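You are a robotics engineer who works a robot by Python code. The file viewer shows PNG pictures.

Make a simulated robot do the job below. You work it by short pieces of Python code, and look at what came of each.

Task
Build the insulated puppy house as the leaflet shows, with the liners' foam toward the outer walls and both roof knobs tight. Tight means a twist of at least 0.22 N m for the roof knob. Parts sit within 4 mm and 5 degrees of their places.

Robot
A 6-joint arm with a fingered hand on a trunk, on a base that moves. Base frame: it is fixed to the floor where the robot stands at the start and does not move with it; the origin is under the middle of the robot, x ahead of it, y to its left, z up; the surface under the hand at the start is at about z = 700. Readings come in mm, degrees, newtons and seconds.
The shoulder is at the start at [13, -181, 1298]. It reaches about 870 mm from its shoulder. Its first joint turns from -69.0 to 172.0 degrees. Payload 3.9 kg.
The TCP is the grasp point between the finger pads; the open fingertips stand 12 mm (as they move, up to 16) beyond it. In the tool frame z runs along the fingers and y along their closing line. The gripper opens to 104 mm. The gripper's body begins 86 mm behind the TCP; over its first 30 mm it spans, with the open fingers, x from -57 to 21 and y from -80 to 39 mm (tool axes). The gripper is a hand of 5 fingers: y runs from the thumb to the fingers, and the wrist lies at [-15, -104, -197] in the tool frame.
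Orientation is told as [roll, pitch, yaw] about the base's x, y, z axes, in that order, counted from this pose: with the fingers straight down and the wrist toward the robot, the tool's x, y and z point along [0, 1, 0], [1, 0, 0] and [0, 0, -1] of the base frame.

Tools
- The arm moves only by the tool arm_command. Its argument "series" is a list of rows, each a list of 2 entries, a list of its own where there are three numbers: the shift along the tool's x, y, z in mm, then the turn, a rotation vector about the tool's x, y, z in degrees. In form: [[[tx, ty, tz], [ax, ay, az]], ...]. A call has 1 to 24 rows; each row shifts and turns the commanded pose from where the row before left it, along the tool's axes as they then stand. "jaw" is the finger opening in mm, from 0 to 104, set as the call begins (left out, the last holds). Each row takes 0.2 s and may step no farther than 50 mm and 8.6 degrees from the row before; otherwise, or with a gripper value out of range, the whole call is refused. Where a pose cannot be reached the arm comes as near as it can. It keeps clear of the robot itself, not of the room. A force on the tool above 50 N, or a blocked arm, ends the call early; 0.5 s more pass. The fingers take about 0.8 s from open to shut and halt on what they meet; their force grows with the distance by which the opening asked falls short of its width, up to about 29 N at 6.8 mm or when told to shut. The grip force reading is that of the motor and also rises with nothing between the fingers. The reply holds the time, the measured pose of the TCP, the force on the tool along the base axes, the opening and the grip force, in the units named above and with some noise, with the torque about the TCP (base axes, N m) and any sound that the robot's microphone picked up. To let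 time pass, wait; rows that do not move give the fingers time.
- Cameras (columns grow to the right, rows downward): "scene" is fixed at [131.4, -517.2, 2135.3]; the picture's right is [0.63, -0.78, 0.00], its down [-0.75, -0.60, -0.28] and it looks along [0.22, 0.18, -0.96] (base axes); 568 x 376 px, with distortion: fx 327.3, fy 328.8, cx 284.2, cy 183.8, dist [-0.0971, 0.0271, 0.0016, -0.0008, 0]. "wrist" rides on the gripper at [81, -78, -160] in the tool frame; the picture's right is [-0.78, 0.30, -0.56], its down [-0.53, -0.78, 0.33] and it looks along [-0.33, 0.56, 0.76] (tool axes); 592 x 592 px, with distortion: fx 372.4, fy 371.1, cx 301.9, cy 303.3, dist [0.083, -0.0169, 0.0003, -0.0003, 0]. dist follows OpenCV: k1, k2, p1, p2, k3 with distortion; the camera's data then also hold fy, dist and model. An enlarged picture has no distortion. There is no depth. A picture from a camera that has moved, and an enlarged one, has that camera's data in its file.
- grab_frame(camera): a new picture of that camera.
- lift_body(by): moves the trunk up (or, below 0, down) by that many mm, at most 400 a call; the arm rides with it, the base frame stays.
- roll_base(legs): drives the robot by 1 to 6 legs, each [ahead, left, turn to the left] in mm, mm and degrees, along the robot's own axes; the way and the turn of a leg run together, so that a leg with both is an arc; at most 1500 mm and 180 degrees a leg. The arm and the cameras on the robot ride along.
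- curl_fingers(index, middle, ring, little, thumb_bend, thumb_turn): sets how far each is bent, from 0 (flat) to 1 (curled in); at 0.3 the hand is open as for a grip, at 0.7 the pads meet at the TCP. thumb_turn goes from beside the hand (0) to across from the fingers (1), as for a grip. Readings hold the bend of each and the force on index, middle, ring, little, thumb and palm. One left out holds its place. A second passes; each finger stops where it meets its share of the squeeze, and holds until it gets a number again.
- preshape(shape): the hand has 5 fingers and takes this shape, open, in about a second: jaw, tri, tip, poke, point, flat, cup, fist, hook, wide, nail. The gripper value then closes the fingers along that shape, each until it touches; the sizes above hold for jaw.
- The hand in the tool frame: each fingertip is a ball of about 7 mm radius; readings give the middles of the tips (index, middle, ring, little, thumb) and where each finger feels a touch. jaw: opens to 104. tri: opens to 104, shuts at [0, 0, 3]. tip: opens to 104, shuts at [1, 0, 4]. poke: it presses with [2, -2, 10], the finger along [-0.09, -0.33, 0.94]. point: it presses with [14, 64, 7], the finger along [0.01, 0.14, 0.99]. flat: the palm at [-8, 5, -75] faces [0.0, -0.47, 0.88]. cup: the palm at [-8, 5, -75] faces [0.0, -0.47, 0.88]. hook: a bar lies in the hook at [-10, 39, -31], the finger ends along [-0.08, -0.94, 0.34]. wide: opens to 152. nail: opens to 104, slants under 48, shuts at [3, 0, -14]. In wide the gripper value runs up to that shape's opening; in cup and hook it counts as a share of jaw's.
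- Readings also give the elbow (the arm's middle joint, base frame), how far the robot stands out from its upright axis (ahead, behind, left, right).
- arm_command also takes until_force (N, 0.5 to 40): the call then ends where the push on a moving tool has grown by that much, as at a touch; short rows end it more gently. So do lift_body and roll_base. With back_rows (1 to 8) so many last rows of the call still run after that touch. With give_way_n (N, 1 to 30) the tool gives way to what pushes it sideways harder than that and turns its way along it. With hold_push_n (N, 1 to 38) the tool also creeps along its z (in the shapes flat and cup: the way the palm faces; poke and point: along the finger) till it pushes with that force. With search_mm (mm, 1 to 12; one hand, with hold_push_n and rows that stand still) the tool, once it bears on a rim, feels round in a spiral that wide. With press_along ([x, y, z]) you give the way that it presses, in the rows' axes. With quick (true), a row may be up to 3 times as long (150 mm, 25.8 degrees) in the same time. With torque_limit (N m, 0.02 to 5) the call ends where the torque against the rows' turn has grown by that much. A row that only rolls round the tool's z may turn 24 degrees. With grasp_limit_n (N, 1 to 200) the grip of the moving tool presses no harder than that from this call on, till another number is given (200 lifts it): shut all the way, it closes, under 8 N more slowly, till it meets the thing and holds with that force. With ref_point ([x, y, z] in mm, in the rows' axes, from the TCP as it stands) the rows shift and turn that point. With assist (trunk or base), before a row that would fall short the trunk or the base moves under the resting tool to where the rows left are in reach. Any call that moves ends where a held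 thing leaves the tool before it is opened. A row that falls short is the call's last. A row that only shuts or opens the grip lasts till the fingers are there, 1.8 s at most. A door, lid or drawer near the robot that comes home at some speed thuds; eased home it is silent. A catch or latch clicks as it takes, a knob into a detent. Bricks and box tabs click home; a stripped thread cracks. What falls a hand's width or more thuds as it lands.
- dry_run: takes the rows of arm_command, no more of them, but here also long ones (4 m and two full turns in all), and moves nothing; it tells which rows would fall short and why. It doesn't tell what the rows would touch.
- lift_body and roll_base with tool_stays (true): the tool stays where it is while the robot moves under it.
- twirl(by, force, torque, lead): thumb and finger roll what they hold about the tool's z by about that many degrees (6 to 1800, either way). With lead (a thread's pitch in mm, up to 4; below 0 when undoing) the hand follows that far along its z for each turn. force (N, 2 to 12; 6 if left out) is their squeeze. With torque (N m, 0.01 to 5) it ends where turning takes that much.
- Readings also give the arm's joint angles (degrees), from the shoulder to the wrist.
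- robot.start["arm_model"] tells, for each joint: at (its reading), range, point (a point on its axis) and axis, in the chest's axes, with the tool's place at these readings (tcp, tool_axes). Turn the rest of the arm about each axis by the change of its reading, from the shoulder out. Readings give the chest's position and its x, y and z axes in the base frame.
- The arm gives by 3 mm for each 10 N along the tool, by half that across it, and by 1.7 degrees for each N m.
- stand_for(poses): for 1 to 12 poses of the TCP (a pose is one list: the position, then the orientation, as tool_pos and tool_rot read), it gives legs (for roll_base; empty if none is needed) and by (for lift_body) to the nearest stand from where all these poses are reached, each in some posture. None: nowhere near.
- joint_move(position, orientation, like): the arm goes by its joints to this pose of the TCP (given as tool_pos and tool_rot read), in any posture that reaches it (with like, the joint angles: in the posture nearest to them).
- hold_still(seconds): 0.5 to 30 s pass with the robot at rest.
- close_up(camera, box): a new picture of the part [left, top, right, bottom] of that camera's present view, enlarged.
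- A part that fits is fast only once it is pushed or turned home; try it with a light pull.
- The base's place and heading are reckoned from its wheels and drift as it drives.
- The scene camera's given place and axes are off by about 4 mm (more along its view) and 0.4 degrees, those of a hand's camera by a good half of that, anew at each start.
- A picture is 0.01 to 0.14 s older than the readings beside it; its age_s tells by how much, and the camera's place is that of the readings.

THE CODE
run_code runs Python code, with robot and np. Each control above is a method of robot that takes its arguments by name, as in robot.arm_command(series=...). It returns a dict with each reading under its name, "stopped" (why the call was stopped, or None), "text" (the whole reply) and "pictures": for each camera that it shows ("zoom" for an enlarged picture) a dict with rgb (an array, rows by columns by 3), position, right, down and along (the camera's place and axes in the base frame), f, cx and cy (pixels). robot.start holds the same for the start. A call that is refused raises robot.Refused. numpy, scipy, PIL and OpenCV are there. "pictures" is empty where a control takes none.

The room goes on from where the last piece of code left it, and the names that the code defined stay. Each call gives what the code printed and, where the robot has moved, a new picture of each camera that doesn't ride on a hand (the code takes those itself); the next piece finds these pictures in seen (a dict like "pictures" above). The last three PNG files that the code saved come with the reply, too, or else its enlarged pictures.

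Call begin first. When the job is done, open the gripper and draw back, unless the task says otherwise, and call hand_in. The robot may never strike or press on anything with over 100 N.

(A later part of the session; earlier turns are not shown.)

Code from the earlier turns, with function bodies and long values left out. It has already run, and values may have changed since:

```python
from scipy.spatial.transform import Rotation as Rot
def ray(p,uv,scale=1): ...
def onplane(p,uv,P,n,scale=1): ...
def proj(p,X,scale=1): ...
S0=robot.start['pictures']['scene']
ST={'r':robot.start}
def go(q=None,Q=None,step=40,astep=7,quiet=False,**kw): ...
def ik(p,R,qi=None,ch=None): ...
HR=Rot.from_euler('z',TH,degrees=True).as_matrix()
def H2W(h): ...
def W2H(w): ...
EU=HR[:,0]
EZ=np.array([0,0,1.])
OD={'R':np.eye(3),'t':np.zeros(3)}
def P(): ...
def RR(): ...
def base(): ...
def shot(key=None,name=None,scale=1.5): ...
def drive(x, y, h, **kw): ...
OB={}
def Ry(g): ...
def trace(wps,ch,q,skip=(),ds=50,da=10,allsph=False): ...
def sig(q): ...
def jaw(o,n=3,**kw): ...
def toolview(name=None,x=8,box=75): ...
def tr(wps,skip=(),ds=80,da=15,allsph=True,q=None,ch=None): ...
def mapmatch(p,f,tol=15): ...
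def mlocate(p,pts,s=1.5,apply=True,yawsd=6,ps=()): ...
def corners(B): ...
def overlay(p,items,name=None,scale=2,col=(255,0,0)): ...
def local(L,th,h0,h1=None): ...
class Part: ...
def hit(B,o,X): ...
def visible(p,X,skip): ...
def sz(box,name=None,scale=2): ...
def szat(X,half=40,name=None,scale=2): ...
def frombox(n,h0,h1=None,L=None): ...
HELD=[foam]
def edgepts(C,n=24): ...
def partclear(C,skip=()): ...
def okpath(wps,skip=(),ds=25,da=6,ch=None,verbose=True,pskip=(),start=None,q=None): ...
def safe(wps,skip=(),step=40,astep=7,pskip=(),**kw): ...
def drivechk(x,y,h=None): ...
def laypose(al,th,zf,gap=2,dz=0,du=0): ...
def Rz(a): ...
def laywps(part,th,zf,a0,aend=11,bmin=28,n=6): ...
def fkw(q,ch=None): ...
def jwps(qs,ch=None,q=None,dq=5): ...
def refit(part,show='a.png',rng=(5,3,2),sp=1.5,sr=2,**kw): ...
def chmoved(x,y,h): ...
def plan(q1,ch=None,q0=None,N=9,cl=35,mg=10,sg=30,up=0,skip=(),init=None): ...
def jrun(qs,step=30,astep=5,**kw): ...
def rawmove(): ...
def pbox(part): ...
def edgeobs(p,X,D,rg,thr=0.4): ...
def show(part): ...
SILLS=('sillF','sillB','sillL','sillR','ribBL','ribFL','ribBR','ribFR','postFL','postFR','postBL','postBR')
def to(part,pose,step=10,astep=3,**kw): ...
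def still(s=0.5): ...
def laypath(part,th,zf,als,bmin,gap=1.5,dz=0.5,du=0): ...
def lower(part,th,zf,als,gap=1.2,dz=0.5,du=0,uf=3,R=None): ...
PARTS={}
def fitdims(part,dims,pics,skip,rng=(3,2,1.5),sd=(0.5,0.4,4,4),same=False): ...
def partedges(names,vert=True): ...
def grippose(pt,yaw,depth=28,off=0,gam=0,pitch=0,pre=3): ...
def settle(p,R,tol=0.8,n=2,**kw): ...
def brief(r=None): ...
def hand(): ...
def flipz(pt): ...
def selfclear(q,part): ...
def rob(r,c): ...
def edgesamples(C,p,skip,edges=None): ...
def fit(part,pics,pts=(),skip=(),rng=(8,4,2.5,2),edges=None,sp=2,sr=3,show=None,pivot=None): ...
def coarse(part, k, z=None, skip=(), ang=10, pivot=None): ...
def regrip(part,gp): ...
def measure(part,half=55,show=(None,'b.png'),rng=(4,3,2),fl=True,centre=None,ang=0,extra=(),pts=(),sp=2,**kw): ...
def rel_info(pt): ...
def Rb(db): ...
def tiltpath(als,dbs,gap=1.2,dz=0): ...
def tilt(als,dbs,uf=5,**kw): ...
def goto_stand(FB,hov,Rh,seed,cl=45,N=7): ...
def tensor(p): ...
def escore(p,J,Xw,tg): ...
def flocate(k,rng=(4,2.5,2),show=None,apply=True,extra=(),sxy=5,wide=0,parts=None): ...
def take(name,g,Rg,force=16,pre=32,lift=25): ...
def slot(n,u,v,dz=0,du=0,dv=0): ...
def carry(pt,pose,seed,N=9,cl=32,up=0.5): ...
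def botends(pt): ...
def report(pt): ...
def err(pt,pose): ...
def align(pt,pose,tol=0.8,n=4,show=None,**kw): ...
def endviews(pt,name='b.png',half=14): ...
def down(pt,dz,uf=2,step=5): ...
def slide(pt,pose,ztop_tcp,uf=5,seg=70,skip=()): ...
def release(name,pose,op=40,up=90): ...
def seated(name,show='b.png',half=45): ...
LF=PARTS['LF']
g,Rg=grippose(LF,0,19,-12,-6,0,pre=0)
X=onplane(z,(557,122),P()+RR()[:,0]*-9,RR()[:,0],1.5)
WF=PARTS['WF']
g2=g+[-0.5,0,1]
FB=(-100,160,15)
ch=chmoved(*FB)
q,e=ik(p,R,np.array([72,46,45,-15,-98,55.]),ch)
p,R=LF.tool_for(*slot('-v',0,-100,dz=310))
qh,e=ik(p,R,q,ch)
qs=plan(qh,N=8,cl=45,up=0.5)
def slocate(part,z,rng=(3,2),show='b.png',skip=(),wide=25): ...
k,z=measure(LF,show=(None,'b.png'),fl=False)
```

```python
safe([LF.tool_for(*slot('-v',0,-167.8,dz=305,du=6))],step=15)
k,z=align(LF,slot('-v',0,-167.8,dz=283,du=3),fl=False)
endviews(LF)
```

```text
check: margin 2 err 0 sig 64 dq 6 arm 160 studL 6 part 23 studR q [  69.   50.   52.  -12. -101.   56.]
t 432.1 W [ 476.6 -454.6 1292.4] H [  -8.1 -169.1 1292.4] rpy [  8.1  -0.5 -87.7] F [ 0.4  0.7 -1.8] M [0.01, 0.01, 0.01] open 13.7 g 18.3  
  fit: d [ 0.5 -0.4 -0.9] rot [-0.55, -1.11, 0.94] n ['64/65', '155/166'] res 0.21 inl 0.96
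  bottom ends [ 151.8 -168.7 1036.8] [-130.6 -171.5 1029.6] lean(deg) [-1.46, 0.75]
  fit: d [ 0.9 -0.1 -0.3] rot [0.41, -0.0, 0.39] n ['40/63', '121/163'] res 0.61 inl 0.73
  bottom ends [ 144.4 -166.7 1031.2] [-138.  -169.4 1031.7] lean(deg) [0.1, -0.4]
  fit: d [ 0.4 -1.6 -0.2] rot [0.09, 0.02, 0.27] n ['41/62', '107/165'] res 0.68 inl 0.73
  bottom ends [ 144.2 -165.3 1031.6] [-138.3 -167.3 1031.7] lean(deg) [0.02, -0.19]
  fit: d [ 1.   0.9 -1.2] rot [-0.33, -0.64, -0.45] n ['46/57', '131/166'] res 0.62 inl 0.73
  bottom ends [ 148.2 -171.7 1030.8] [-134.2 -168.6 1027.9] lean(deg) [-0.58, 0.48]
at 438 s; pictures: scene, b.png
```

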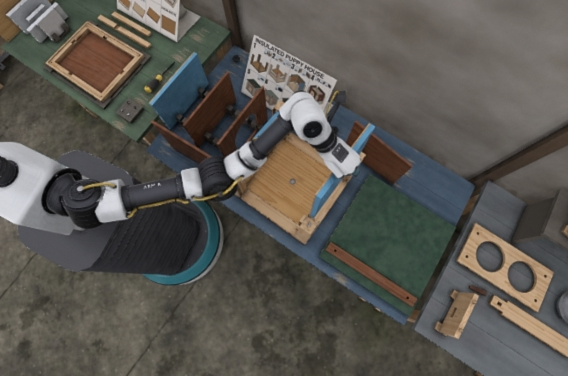

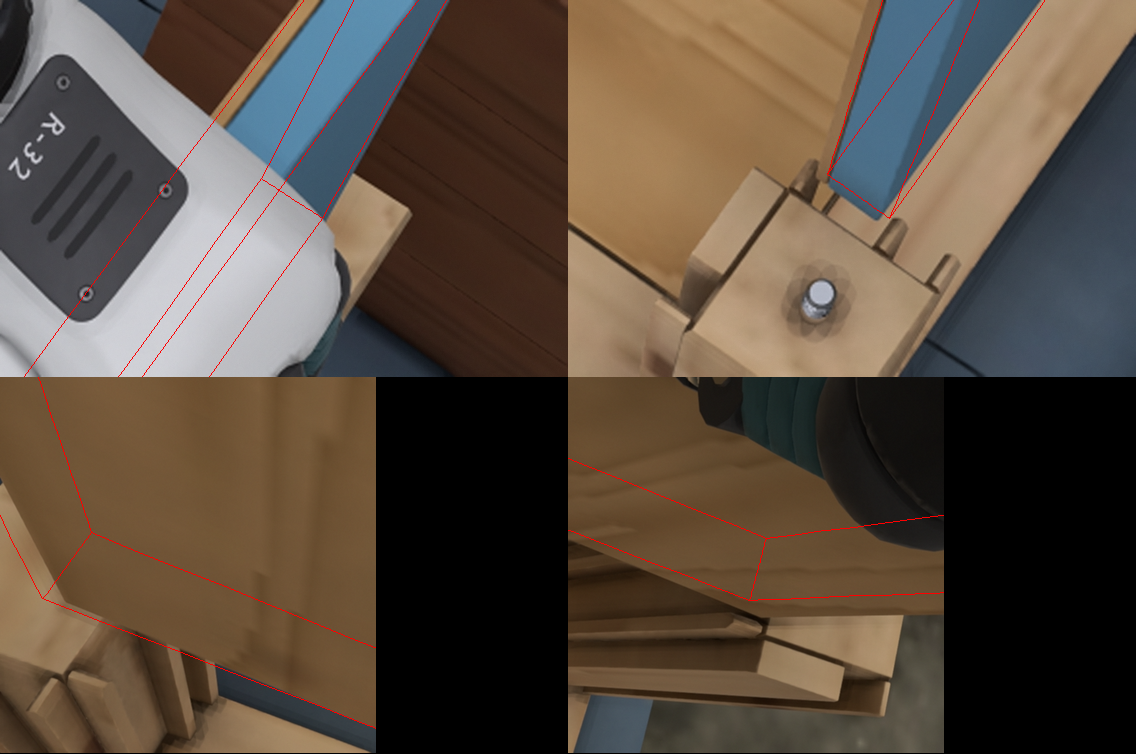

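```python
still(); k=shot(); flocate(k,wide=4,show='c.png',apply=False); z=szat(LF.c().mean(0),48)
LF.follow(); A=Part(LF.loc,LF.R,LF.t); A.t=P()-A.R@np.array([13.3,0.6,240]); coarse(A,k,None,ang=4); fit(A,[k],rng=(4,3,2),sp=0.7,show=['a.png']); report(A); print(Rot.from_matrix(RR().T@A.R).as_euler('xyz',degrees=True))
B=Part(A.loc,A.R,A.t); fit(B,[z],rng=(3,2),sp=np.array([3,3,0.7]),sr=0.5,show=['b.png']); report(B)
```

```text
wide [26.4 -2.  -2.   0.  25.3]
  flocate: shift [-0.9 -0.6] yaw 0.14 dz -0.1 n 66 / 66 res 0.37
  coarse [-0.   0.8 -0.8] score 16 (median 5)
  fit: d [ 0.   0.2 -0.2] rot [-0.23, 0.17, 0.03] n ['67/67'] res 0.19 inl 0.99
  bottom ends [ 141.2 -172.9 1030.8] [-141.2 -165.9 1032.7] lean(deg) [0.4, 0.66]
[179.9   7.5 178.5]
  fit: d [ 1.4 -0.   0. ] rot [-0.09, -0.31, 0.04] n ['147/164'] res 0.13 inl 0.97
  bottom ends [ 143.9 -173.4 1031.7] [-138.5 -166.6 1032.1] lean(deg) [0.1, 0.77]
at 438 s; pictures: scene, c.png, a.png, b.png
```

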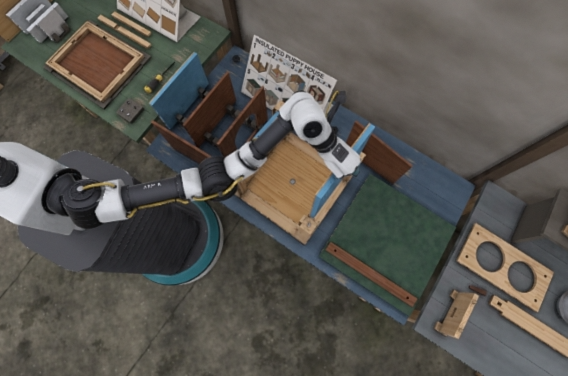

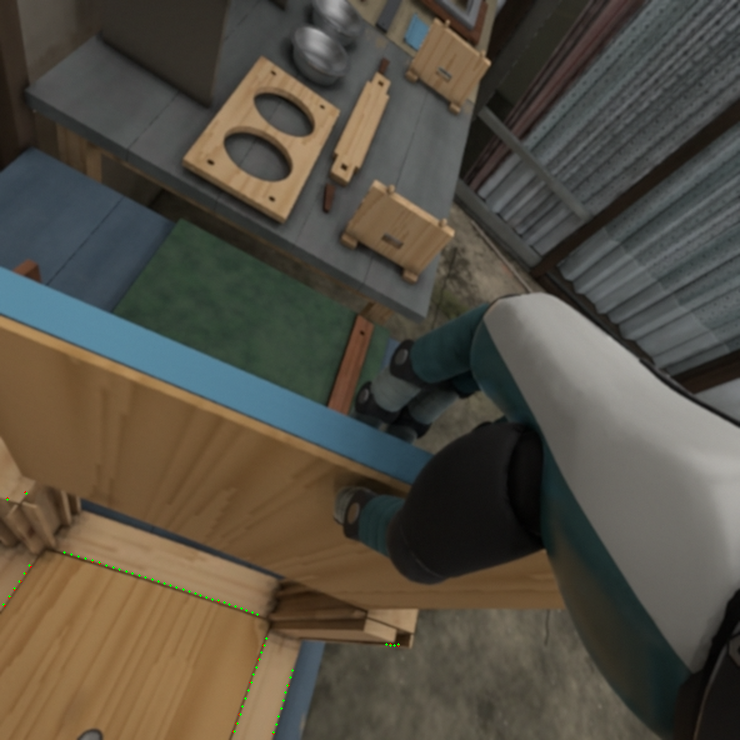

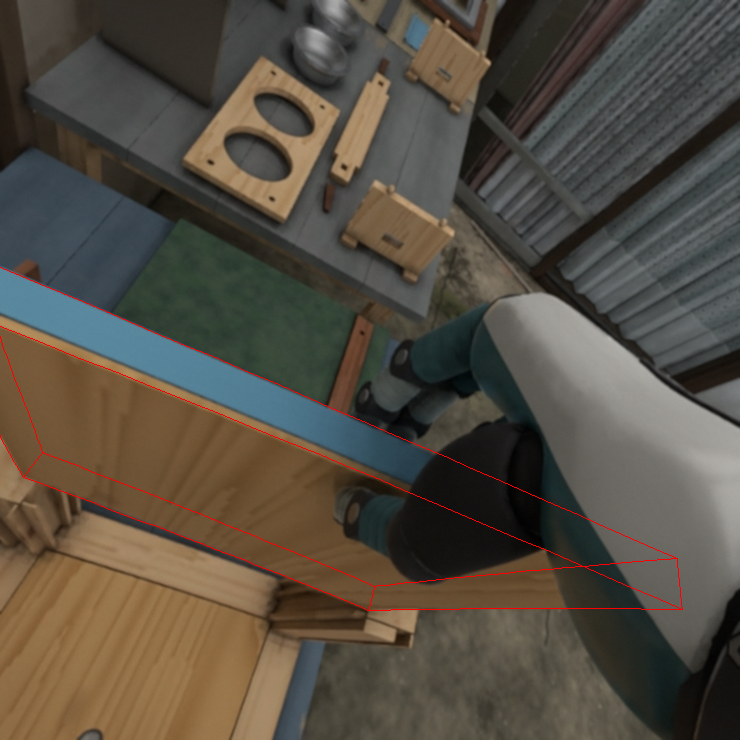

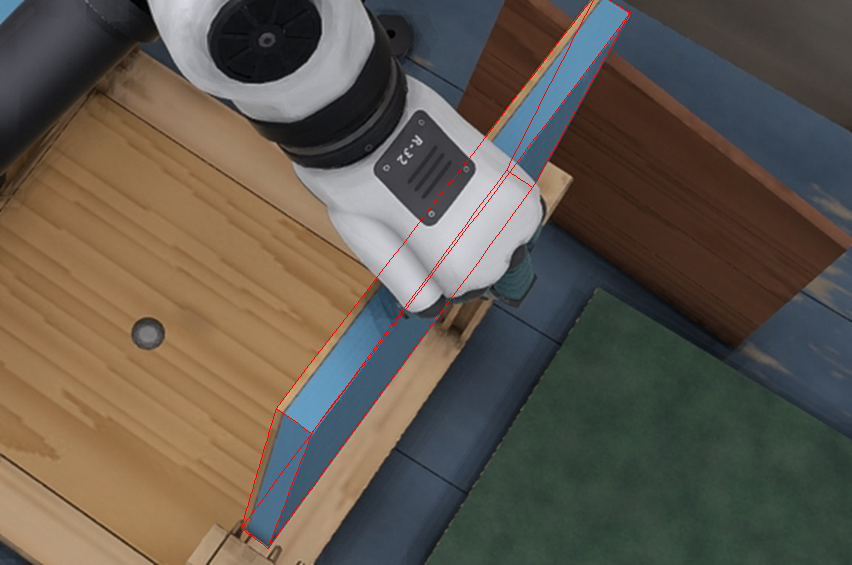

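```python
def meas(pt,half=48,show=None,ang=2.4,fl=False,wide=0,centre=None,skip=()):
    still(); pt.follow(); k=shot()
    if fl: flocate(k)
    if ang: coarse(pt,k,None,ang=ang,skip=skip)
    fit(pt,[k],rng=(3,2),sp=0.4,skip=skip,show=[show[0]] if show else None); pt.attach()
    z=szat(pt.c().mean(0) if centre is None else centre,half); B=Part(pt.loc,pt.R,pt.t)
    if wide:
        W,D,Sil=edgesamples(B.c(),z,skip); X=W@B.c(); tg=proj(z,X+D)-proj(z,X); tg/=np.linalg.norm(tg,axis=1)[:,None]
        g_=np.arange(-wide,wide+.1,.75); G2=np.array(np.meshgrid(g_,g_,[0])).reshape(3,-1).T; S=escore(z,tensor(z),X[None]+G2[:,None],tg); B.t=B.t+G2[S.argmax()]; print('  wide',G2[S.argmax()])
    fit(B,[z],rng=(2.5,2),sp=np.array([2.5,2.5,0.6]),sr=0.3,skip=skip,show=[show[1]] if show else None)
    report(B); ST['k'],ST['z']=k,z; return B
def delta(B,pose,gain=1.0):
    rv=Rot.from_matrix(pose[0]@B.R.T).as_rotvec()*gain; G=Rot.from_rotvec(rv).as_matrix(); tt=B.t+(pose[1]-B.t)*gain
    return G@(P()-B.t)+tt,G@RR()
def align(pt,pose,tol=0.9,n=4,B=None,**kw):
    B=B or meas(pt,**kw)
    for i in range(n):
        e=err(B,pose)
        if e[0]<tol and e[1]<2.5: break
        p,R=delta(B,pose); go(p,R,step=8,astep=3,quiet=True,until_force=3)
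        if ST['r']['stopped']: brief()
        B=meas(pt,**kw)
    return B
_fit=fit; QUIET=[False]
LF.R,LF.t=A.R,A.t; LF.attach()
B=align(LF,slot('-v',0,-167.8,dz=283,du=3),B=B)
endviews(B)
```

```text
coarse [ 0.  -0.8  0. ] score 18 (median 7)
  fit: d [ 0. -0. -0.] rot [0.42, 1.04, 0.21] n ['63/70'] res 0.28 inl 0.98
  fit: d [0.7 0.2 0. ] rot [-0.5, -0.17, -0.11] n ['142/160'] res 0.14 inl 0.97
  bottom ends [ 141.5 -168.3 1032.3] [-141.  -167.8 1034.5] lean(deg) [0.45, 0.04]
  coarse [0.  2.4 0. ] score 9 (median 5)
  fit: d [ 0.   0.1 -0. ] rot [-0.14, -0.85, -0.18] n ['28/75'] res 0.61 inl 0.68
  fit: d [-0.4  0.2 -0. ] rot [-0.3, -0.06, 0.13] n ['67/158'] res 0.36 inl 0.81
  bottom ends [ 136.3 -166.6 1027.9] [-146.  -168.8 1035.7] lean(deg) [1.59, -0.19]
  coarse [0.  2.4 0.8] score 10 (median 6)
  fit: d [ 0.  0. -0.] rot [-0.23, -0.75, -0.23] n ['32/76'] res 0.71 inl 0.78
  fit: d [0.7 0.4 0. ] rot [-0.02, -0.08, 0.07] n ['32/156'] res 0.88 inl 0.53
  bottom ends [ 136.  -164.5 1026.6] [-146.4 -166.6 1036.5] lean(deg) [2.02, -0.1]
  coarse [-0.8 -0.8 -1.6] score 20 (median 8)
  fit: d [-0.   0.4 -0.1] rot [0.29, -0.11, -0.21] n ['77/78'] res 0.23 inl 0.97
  fit: d [ 0.3  0.6 -0. ] rot [-0.14, -0.23, -0.01] n ['154/165'] res 0.15 inl 0.98
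  bottom ends [ 149.9 -175.4 1034.6] [-132.4 -166.3 1028.7] lean(deg) [-1.18, 0.65]
at 444 s; pictures: scene, b.png
```

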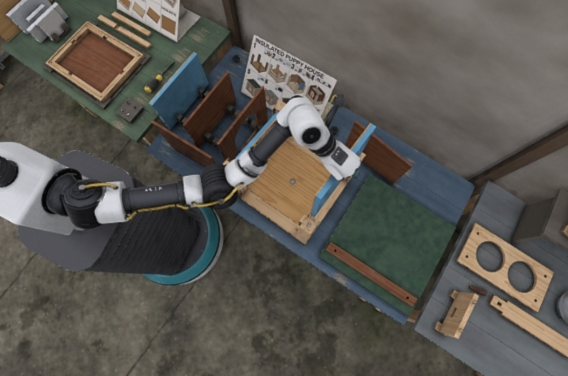

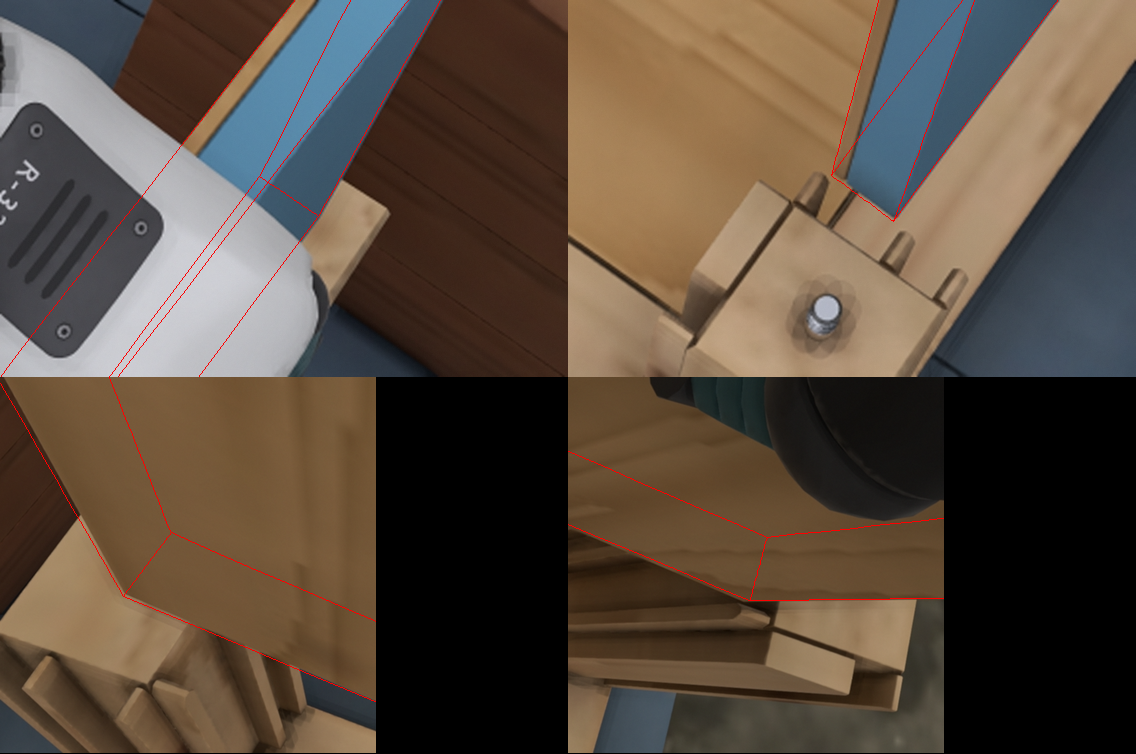

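```python
import io,contextlib,re
def meas(pt,half=48,show=None,ang=2.4,fl=False,wide=0,centre=None,skip=(),minin=0.85):
    still(); pt.follow(); k=shot(); R1,t1=pt.R.copy(),pt.t.copy()
    if fl: flocate(k); R1,t1=pt.R.copy(),pt.t.copy()
    z=szat(pt.c().mean(0) if centre is None else centre,half); best=None
    for a,both in ((0,0),(ang,1),(5.6,1)):
        A=Part(pt.loc,R1,t1); buf=io.StringIO()
        with contextlib.redirect_stdout(buf):
            if a: coarse(A,k,z if both and not wide else None,ang=a,skip=skip)
            fit(A,[k],rng=(3,2),sp=0.4,skip=skip); B=Part(A.loc,A.R,A.t)
            if wide:
                W,D,Sil=edgesamples(B.c(),z,skip); X=W@B.c(); tg=proj(z,X+D)-proj(z,X); tg/=np.linalg.norm(tg,axis=1)[:,None]
                g_=np.arange(-wide,wide+.1,.75); G2=np.array(np.meshgrid(g_,g_,[0])).reshape(3,-1).T; B.t=B.t+G2[escore(z,tensor(z),X[None]+G2[:,None],tg).argmax()]
            fit(B,[z],rng=(2.5,2),sp=np.array([2.5,2.5,0.6]),sr=0.3,skip=skip)
        m=re.findall(r"'(\d+)/(\d+)'\] res ([\d.]+|nan) inl ([\d.]+|nan)",buf.getvalue()); qual=[int(a_)/max(1,int(b_))*float(d_) for a_,b_,c_,d_ in m]
        sc=np.nansum(qual)
        if best is None or sc>best[0]: best=(sc,A,B,qual)
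        if sc>1.72: break
    sc,A,B,qual=best; rv=np.degrees(Rot.from_matrix(A.R@R1.T).as_rotvec())@HR
    pt.R,pt.t=A.R,A.t; pt.attach(); B.q=sc; a,b=botends(B)
    print('  q',np.round(qual,2).tolist(),'slip',rv,'scene-hand',(B.c().mean(0)-A.c().mean(0))@HR,'| ends',a,b,'lean',np.degrees((B.R[:,2]@HR)[:2]))
    if show:
        if show[0]: overlay(k,[A.c()],show[0],1.25)
        if show[1]: overlay(z,[B.c()],show[1],1.5)
    ST['k'],ST['z']=k,z; return B
def align(pt,pose,tol=0.9,n=4,B=None,minq=1.4,**kw):
    B=B or meas(pt,**kw)
    for i in range(n):
        e=err(B,pose)
        if B.q<minq: print('  poor fit'); break
        if e[0]<tol and e[1]<2.5: break
        p,R=delta(B,pose); go(p,R,step=4,astep=1,quiet=True)
        B=meas(pt,**kw)
    return B
jaw(0,n=3,grasp_limit_n=25); hand()
B=align(LF,slot('-v',0,-167.8,dz=283,du=3.5))
```

```text
open 12.1 g 25.1 ff [10.9, 12.1, 0.0, 0.0, 23.0, 0.0] touch [[9.5, 8.8, 3.9], [-7.9, 8.3, 4.0], None, None, [-1.6, -10.7, 3.1]]
  q [0.94, 0.88] slip [-0.6 -0.1  3.7] scene-hand [1.1 0.3 0.1] | ends [ 150.8 -167.3 1034.9] [-131.5 -176.4 1028.5] lean [-1.3  1.1]
  q [0.9, 0.88] slip [-0.3 -0.3 -1.3] scene-hand [1.5 0.3 0. ] | ends [ 145.7 -172.2 1033.9] [-136.7 -165.4 1032.3] lean [-0.3 -0.2]
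  q [0.94, 0.88] slip [ 0.4  0.1 -0.6] scene-hand [ 2.  -0.6  0. ] | ends [ 143.7 -169.5 1030.7] [-138.8 -165.1 1032.1] lean [ 0.3 -0.1]
  q [1.0, 0.87] slip [-0.1 -0.  -0.1] scene-hand [1.7 0.6 0.1] | ends [ 145.7 -166.7 1032.9] [-136.8 -167.9 1032.4] lean [-0.1 -0. ]
  q [0.93, 0.88] slip [ 0.9 -0.3 -5.4] scene-hand [2.5 0.2 0. ] | ends [ 145.1 -178.2 1032.5] [-136.2 -152.2 1031.3] lean [-0.3 -0.8]
at 451 s; pictures: scene, 572_zoom.png, 576_zoom.png, 580_zoom.png
```

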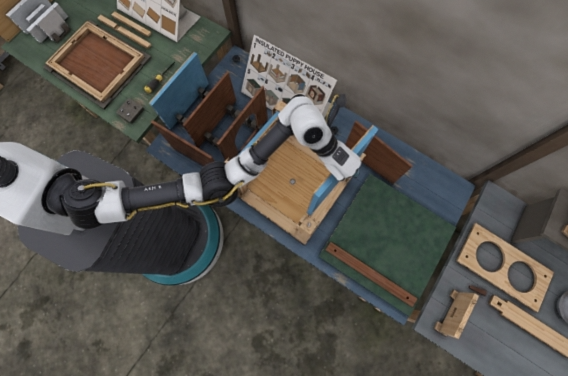

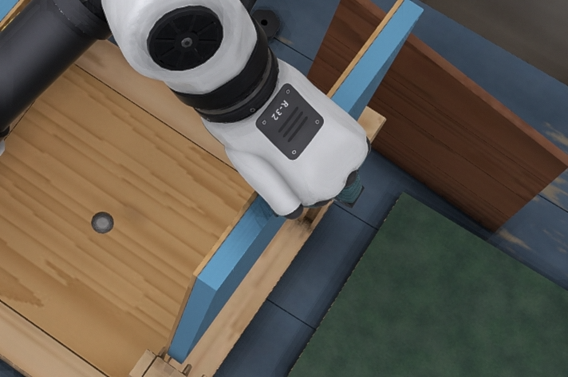

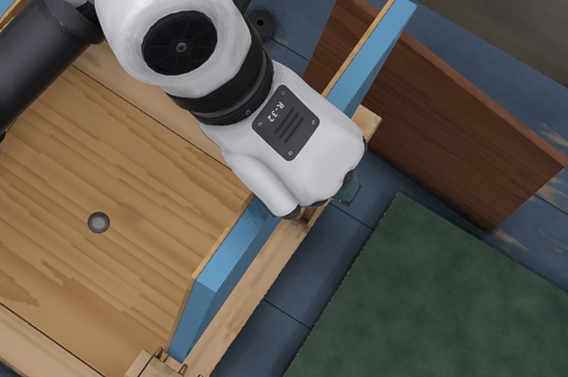

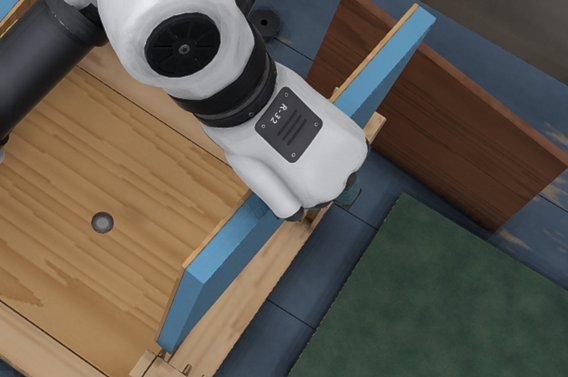

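```python
def watch(n=5,dt=0.5):
    for i in range(n):
        r=still(dt); t=np.array(r['fingertips']); print('   ',r['time_s'],'open',r['opening'],'g',r['grasp_force'],r['finger forces'],'tips y',t[[0,1,4],1],'x',t[[0,1,4],0],'bend',r['bend'])
watch(4)
jaw(12,n=4,grasp_limit_n=200); watch(5)
B=meas(LF,show=(None,'b.png'))
```

```text
451.1 open 11.8 g 25.1 [14.6, 10.4, 0.0, 0.0, 24.9, 0.0] tips y [ 13.4  11.8 -16.3] x [  9.  -11.6   2.4] bend [0.65, 0.66, 1.0, 1.0, 0.64, 1.0]
    451.6 open 11.7 g 25.0 [14.3, 10.9, 0.0, 0.1, 25.1, 0.0] tips y [ 13.4  11.8 -16. ] x [  9.  -11.6   0.9] bend [0.65, 0.66, 1.0, 1.0, 0.64, 1.0]
    452.1 open 11.8 g 24.7 [13.7, 11.4, 0.0, 0.1, 25.3, 0.0] tips y [ 13.4  13.7 -16.1] x [  9.  -11.1   0.1] bend [0.65, 0.66, 1.0, 1.0, 0.64, 1.0]
    452.7 open 11.8 g 25.0 [13.7, 11.5, 0.0, 0.1, 25.2, 0.0] tips y [ 13.4  13.7 -16.1] x [  9.  -11.1   0.1] bend [0.65, 0.66, 1.0, 1.0, 0.64, 1.0]
    454.5 open 11.4 g 1.3 [0.0, 0.6, 0.1, 0.0, 5.5, 0.0] tips y [ 11.6  11.8 -11.8] x [ 9.2 -9.8  4.1] bend [0.67, 0.66, 0.99, 1.0, 0.66, 1.0]
    455.0 open 10.6 g 1.4 [0.0, 1.2, 0.1, 0.1, 6.0, 0.0] tips y [  9.8  11.8 -11.8] x [ 8.5 -7.9  4.1] bend [0.68, 0.66, 0.97, 0.98, 0.66, 1.0]
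    455.5 open 11.2 g 0.8 [0.1, 0.6, 0.0, 0.1, 5.7, 0.1] tips y [ 11.1  11.3 -11.8] x [10.  -9.3  4.1] bend [0.67, 0.67, 0.97, 0.98, 0.65, 1.0]
    456.1 open 11.1 g 0.2 [0.1, 0.6, 0.0, 0.0, 5.4, 0.0] tips y [ 11.1  11.3 -11.8] x [10.  -9.3  4.1] bend [0.67, 0.66, 0.96, 0.97, 0.65, 1.0]
    456.6 open 12.1 g 1.5 [0.1, 0.4, 0.0, 0.1, 5.4, 0.0] tips y [ 11.1  11.6 -11.8] x [10.  -7.5  4.1] bend [0.67, 0.67, 0.96, 0.97, 0.65, 1.0]
  q [0.32, 0.21] slip [0.7 0.5 1.4] scene-hand [ 0.3 -0.3  0. ] | ends [ 143.  -171.1 1032.5] [-138.8 -152.1 1032.8] lean [-0.  -1.6]
at 457 s; pictures: scene, b.png
```

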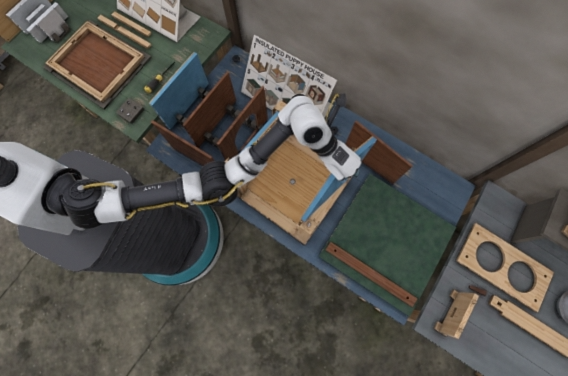

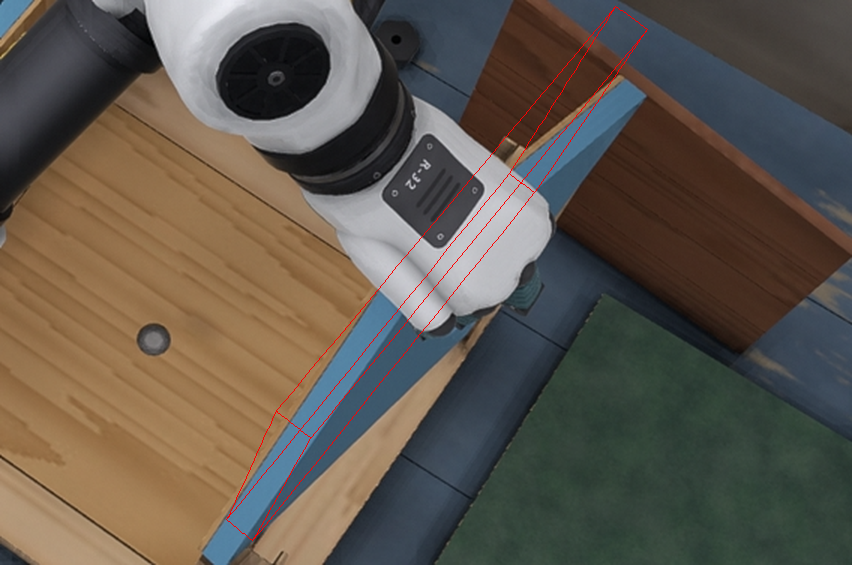

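```python
brief(); hand()
k=shot(None,'a.png',1.6); z=szat(H2W([0,-168,1130]),55,'b.png',2); z2=szat(H2W([-140,-165,1040]),16,'c.png',1.5)
```

```text
t 457.1 W [ 472.9 -454.7 1273.1] H [ -11.8 -169.  1273.1] rpy [  9.8   1.  -88.7] F [ 2.8 -0.   2.9] M [0.06, 0.0, 0.01] open 11.5 g 0.1  
   !! mean force: [2.57, 0.28, 3.64]
  open 11.5 g 0.1 ff [0.1, 0.6, 0.0, 0.1, 5.5, 0.1] touch [None, [-7.8, 6.2, 4.5], None, None, [-0.8, -13.3, 7.8]]
at 457 s; pictures: a.png, b.png, c.png
```

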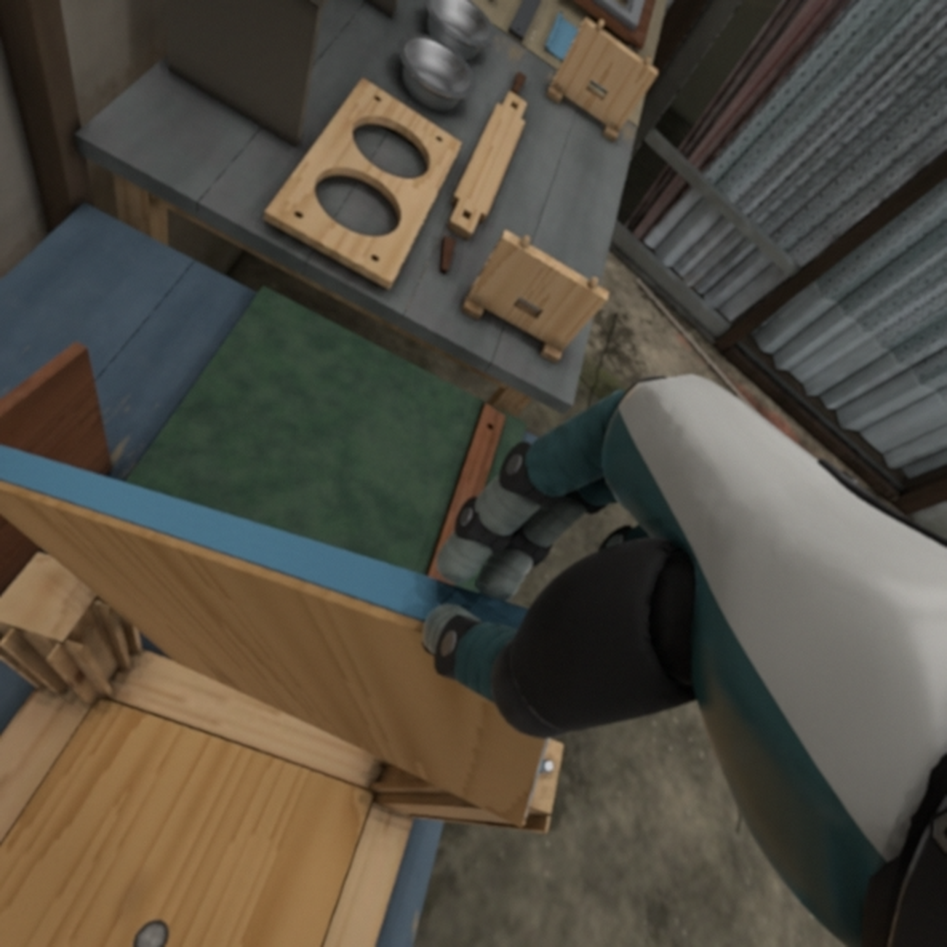

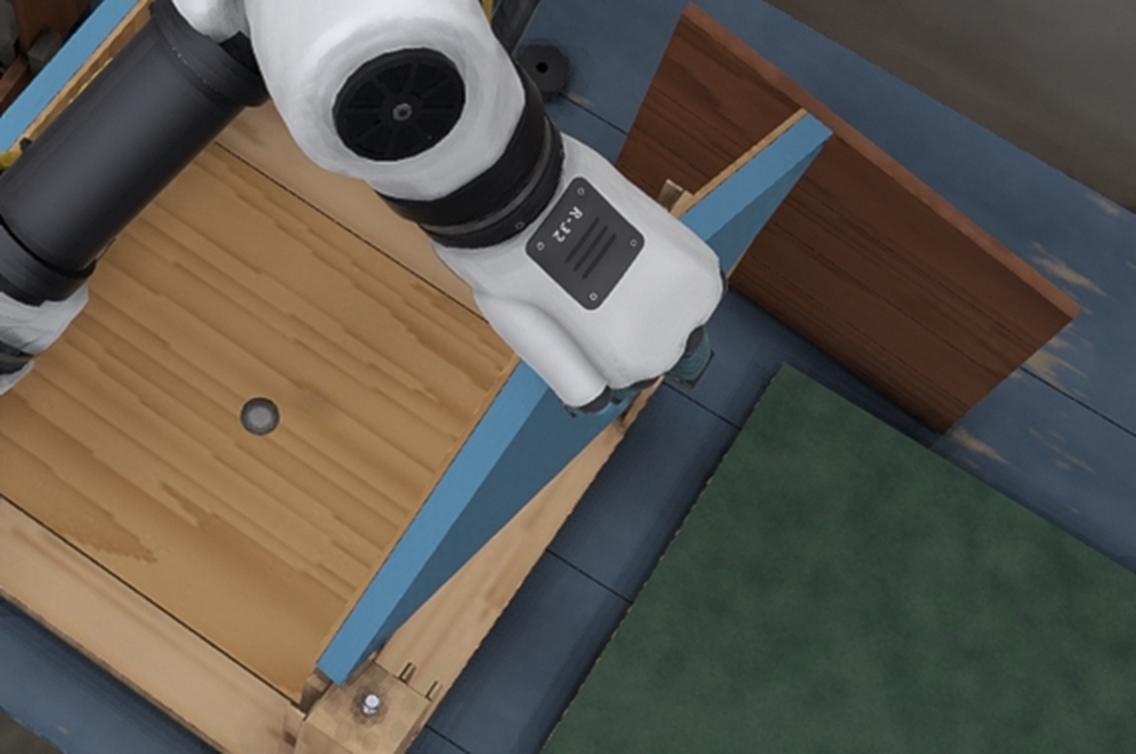

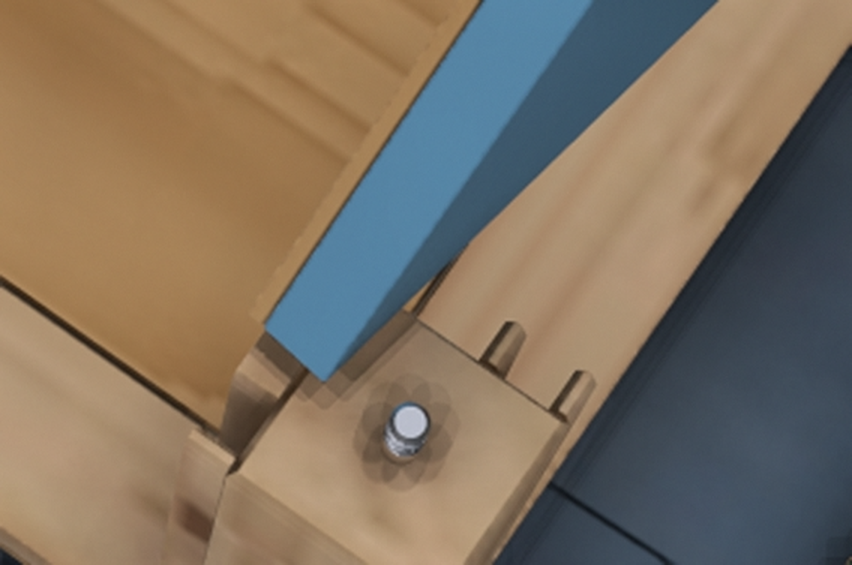

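```python
import inspect
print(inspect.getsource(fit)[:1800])
k=shot(None,'a.png',1.6)
z=szat(H2W([0,-170,1060]),75,'b.png',2)
brief();hand(); print(ST['r']['fingertips'])
```

```text
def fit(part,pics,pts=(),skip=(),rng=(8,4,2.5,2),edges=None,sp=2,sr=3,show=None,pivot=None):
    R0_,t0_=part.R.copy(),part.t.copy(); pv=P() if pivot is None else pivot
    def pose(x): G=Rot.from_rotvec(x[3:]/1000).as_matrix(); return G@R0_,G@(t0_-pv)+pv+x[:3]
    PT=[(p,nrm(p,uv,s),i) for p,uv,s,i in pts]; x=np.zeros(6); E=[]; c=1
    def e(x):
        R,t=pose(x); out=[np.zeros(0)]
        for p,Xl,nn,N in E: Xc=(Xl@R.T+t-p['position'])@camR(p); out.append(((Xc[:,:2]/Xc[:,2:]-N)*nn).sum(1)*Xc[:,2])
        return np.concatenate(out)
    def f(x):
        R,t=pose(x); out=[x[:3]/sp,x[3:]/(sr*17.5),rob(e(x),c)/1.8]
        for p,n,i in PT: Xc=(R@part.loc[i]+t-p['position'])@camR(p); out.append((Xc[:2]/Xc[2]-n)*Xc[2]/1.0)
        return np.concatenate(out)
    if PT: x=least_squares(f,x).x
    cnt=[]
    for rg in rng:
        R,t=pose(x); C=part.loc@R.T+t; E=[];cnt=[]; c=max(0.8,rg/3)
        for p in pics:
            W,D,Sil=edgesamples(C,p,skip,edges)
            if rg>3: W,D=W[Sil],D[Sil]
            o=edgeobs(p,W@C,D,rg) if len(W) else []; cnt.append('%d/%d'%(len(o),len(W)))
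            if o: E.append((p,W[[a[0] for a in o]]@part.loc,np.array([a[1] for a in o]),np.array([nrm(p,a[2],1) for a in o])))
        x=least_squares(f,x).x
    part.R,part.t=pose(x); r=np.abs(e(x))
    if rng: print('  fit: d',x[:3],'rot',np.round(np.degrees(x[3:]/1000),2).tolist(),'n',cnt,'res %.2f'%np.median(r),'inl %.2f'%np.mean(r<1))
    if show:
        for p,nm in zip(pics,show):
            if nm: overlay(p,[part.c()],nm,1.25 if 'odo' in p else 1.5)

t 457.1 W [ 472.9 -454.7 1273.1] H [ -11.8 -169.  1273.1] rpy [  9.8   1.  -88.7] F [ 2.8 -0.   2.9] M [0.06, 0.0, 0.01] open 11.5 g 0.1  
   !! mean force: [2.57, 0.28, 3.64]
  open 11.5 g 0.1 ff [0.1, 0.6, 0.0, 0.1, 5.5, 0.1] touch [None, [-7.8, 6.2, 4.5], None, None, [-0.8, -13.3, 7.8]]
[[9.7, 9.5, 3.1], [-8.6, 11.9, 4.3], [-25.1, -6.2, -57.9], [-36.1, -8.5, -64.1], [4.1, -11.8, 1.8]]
at 457 s; pictures: a.png, b.png
```

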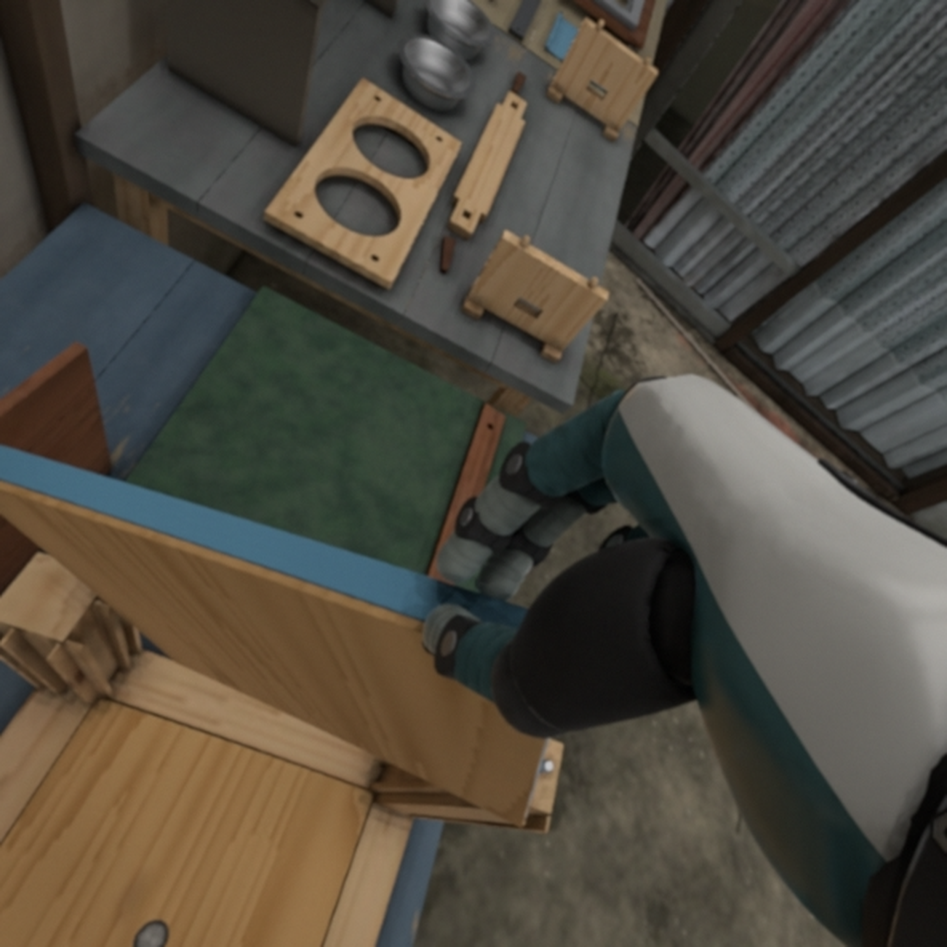

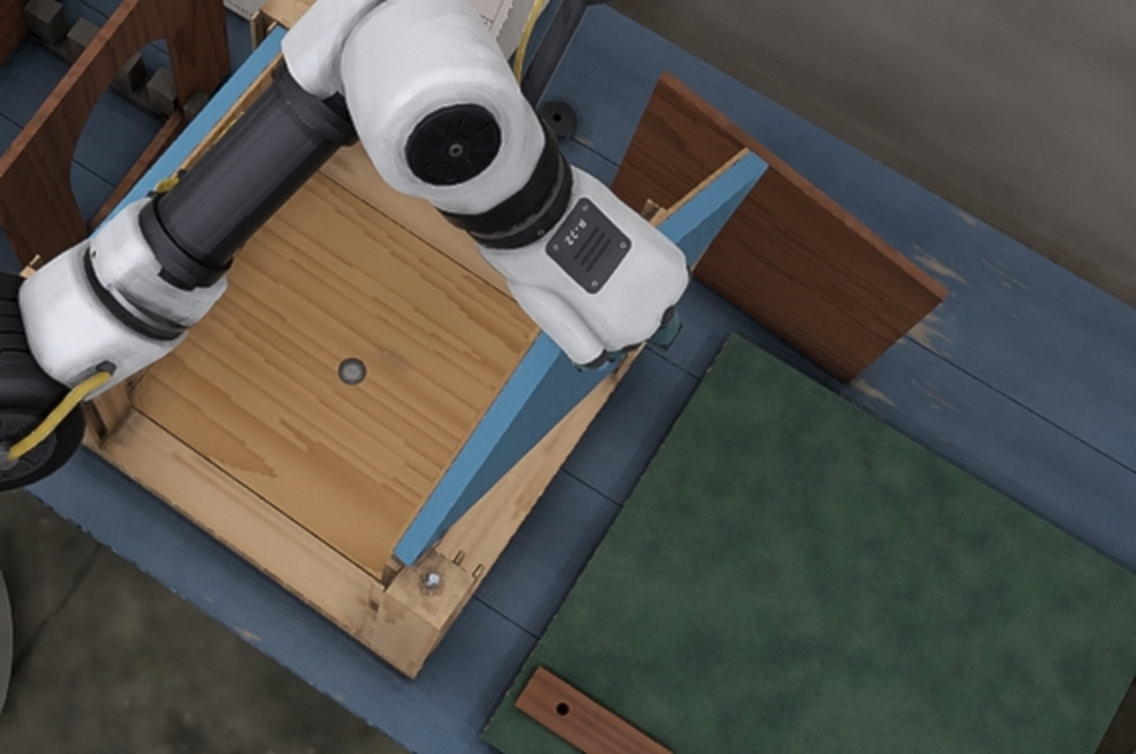

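```python
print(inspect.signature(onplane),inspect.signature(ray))
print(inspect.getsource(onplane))
LF=PARTS['LF']; print(LF.loc, W2H(LF.c()).round(1))
z2=szat(H2W([-150,-165,1150]),25,'a.png',1.5)
z3=sz([*(proj(S0,H2W([150,-168,1200]))[0]-np.array([45,30])),*(proj(S0,H2W([150,-168,1200]))[0]+np.array([45,30]))],'b.png',1.5)
overlay(z,[LF.c()],'c.png',2)
for uv in [(746,149),(768,166),(392,553),(411,567)]:
    o,d=ray(z,uv,2)
    print(uv,[W2H(o+d*((zz-o[2])/d[2])).round(0).tolist() for zz in (1000,1100,1200,1300)])
o,d=ray(k,(524,824),1.6);print([W2H(o+d*((zz-o[2])/d[2])).round(0).tolist() for zz in (1000,1030,1060,1100,1200,1300)])
```

```text
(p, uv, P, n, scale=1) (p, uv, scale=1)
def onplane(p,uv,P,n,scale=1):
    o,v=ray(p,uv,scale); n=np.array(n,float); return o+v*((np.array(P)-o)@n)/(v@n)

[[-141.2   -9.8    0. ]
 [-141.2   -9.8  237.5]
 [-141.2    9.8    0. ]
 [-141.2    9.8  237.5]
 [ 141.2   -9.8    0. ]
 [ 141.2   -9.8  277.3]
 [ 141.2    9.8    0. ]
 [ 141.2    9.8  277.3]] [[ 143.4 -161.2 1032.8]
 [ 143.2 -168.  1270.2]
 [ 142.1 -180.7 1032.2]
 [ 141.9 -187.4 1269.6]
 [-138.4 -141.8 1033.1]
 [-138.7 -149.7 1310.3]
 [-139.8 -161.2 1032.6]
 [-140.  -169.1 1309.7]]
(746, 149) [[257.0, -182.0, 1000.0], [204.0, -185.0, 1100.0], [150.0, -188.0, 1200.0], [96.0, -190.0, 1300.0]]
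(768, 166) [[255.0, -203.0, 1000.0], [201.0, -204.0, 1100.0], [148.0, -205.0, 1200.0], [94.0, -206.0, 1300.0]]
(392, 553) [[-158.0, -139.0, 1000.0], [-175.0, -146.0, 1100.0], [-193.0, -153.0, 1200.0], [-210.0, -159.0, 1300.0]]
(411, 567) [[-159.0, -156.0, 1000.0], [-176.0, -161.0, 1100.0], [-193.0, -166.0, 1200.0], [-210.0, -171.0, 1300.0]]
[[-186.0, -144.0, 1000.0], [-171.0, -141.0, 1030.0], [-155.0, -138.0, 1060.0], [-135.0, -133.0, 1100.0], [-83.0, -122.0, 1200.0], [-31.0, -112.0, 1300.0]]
at 457 s; pictures: a.png, b.png, c.png
```

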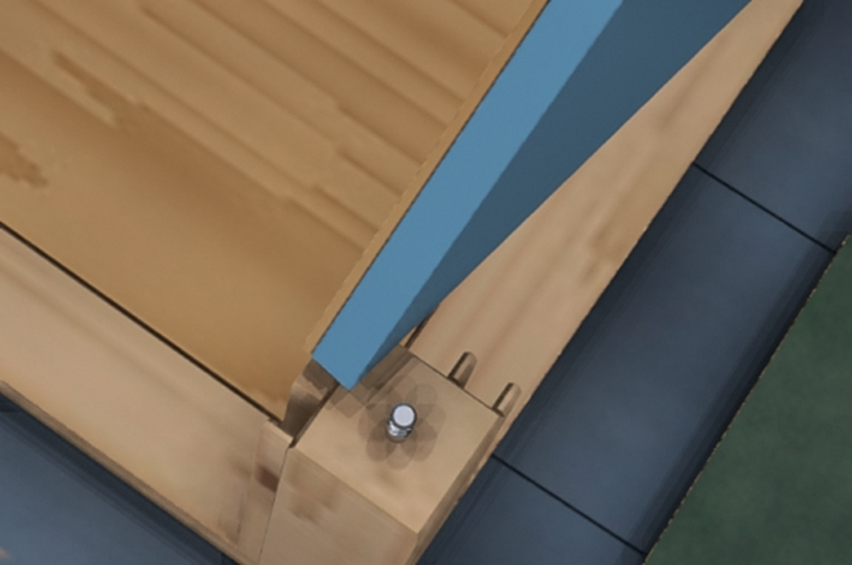

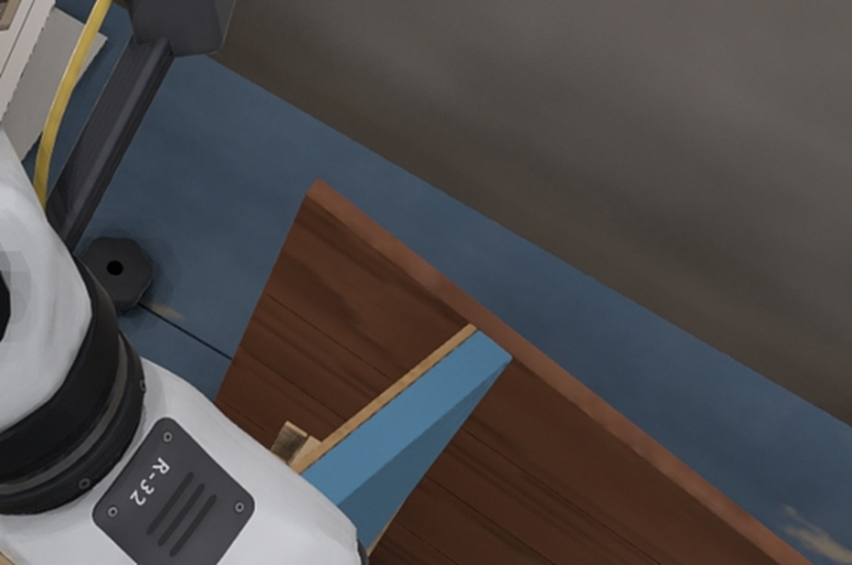

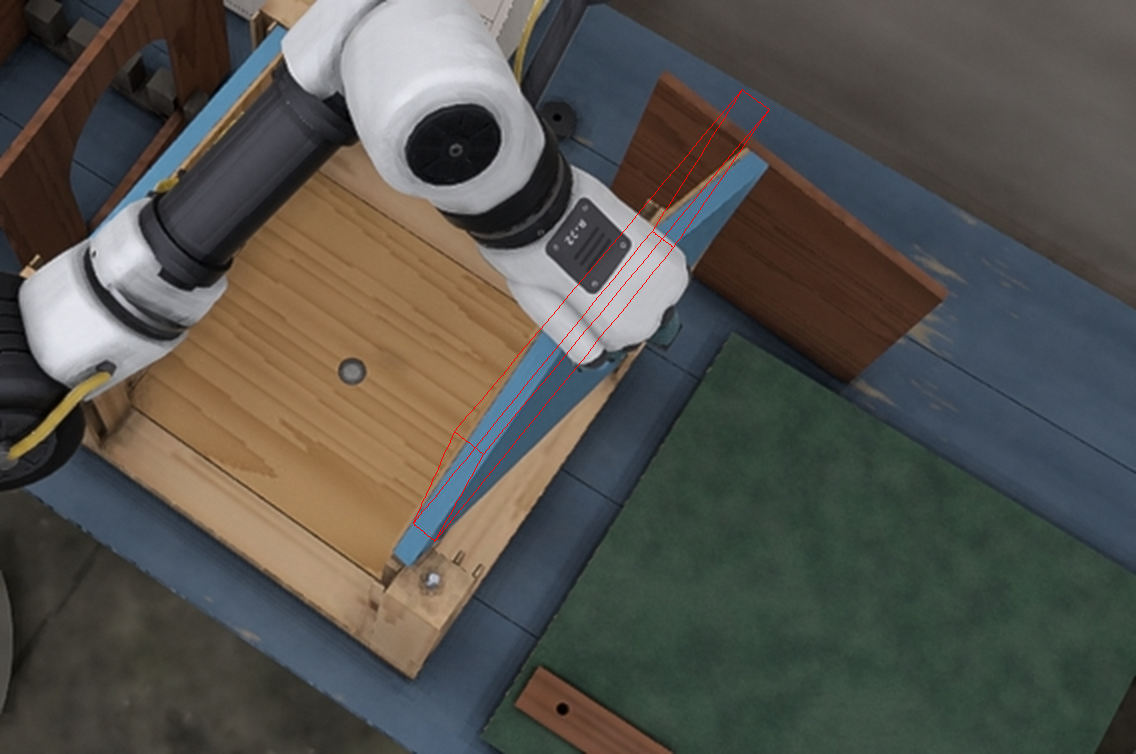

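```python
th=np.radians(35)
ax=-(EU*np.cos(th)-EZ*np.sin(th)); up=EU*np.sin(th)+EZ*np.cos(th); nn=np.cross(up,ax)
Rg_=np.array([ax,nn,up]).T; print(nn@HR)
t_=H2W([-166,-150,1045])-ax*141
A=Part(LF.loc,Rg_,t_)
pts=[(z3,(474,325),1.5,1),(z3,(512,357),1.5,3),(z2,(304,349),1.5,4),(z2,(349,389),1.5,6),(k,(524,824),1.6,4)]
fit(A,[k,z,z2,z3],pts=pts,rng=(4,3,2),sp=50,sr=20,skip=('LF',))
print(W2H(A.c()).round(1)); print(A.R.T@HR)
overlay(k,[A.c()],'a.png',1.6); overlay(z,[A.c()],'b.png',2)
tips=np.array(ST['r']['fingertips'])@RR().T+P()
print('tips in part',((tips-A.t)@A.R).round(1))
print('touch',((np.array([[-7.8,6.2,4.5],[-0.8,-13.3,7.8]])@RR().T+P()-A.t)@A.R).round(1))
```

```text
[ 0. -1. -0.]
  fit: d [-28.2  12.1  16.8] rot [-7.7, -6.7, -8.48] n ['22/102', '29/151', '18/78', '14/52'] res 0.82 inl 0.60
[[  79.1 -195.4  911.5]
 [ 194.  -185.7 1119.1]
 [  76.1 -214.5  914. ]
 [ 191.  -204.8 1121.7]
 [-164.3 -139.4 1043.4]
 [ -30.2 -128.  1285.9]
 [-167.3 -158.5 1046. ]
 [ -33.2 -147.1 1288.5]]
[[-0.9  0.2  0.5]
 [-0.2 -1.   0.1]
 [ 0.5  0.   0.9]]
tips in part [[100.2  33.8 276.2]
 [113.3  37.7 263.7]
 [166.9  31.9 303.2]
 [179.6  31.8 301.3]
 [109.2  13.7 275.3]]
touch [[113.5  32.  264.5]
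 [109.6  11.7 267.7]]
at 457 s; pictures: a.png, b.png
```

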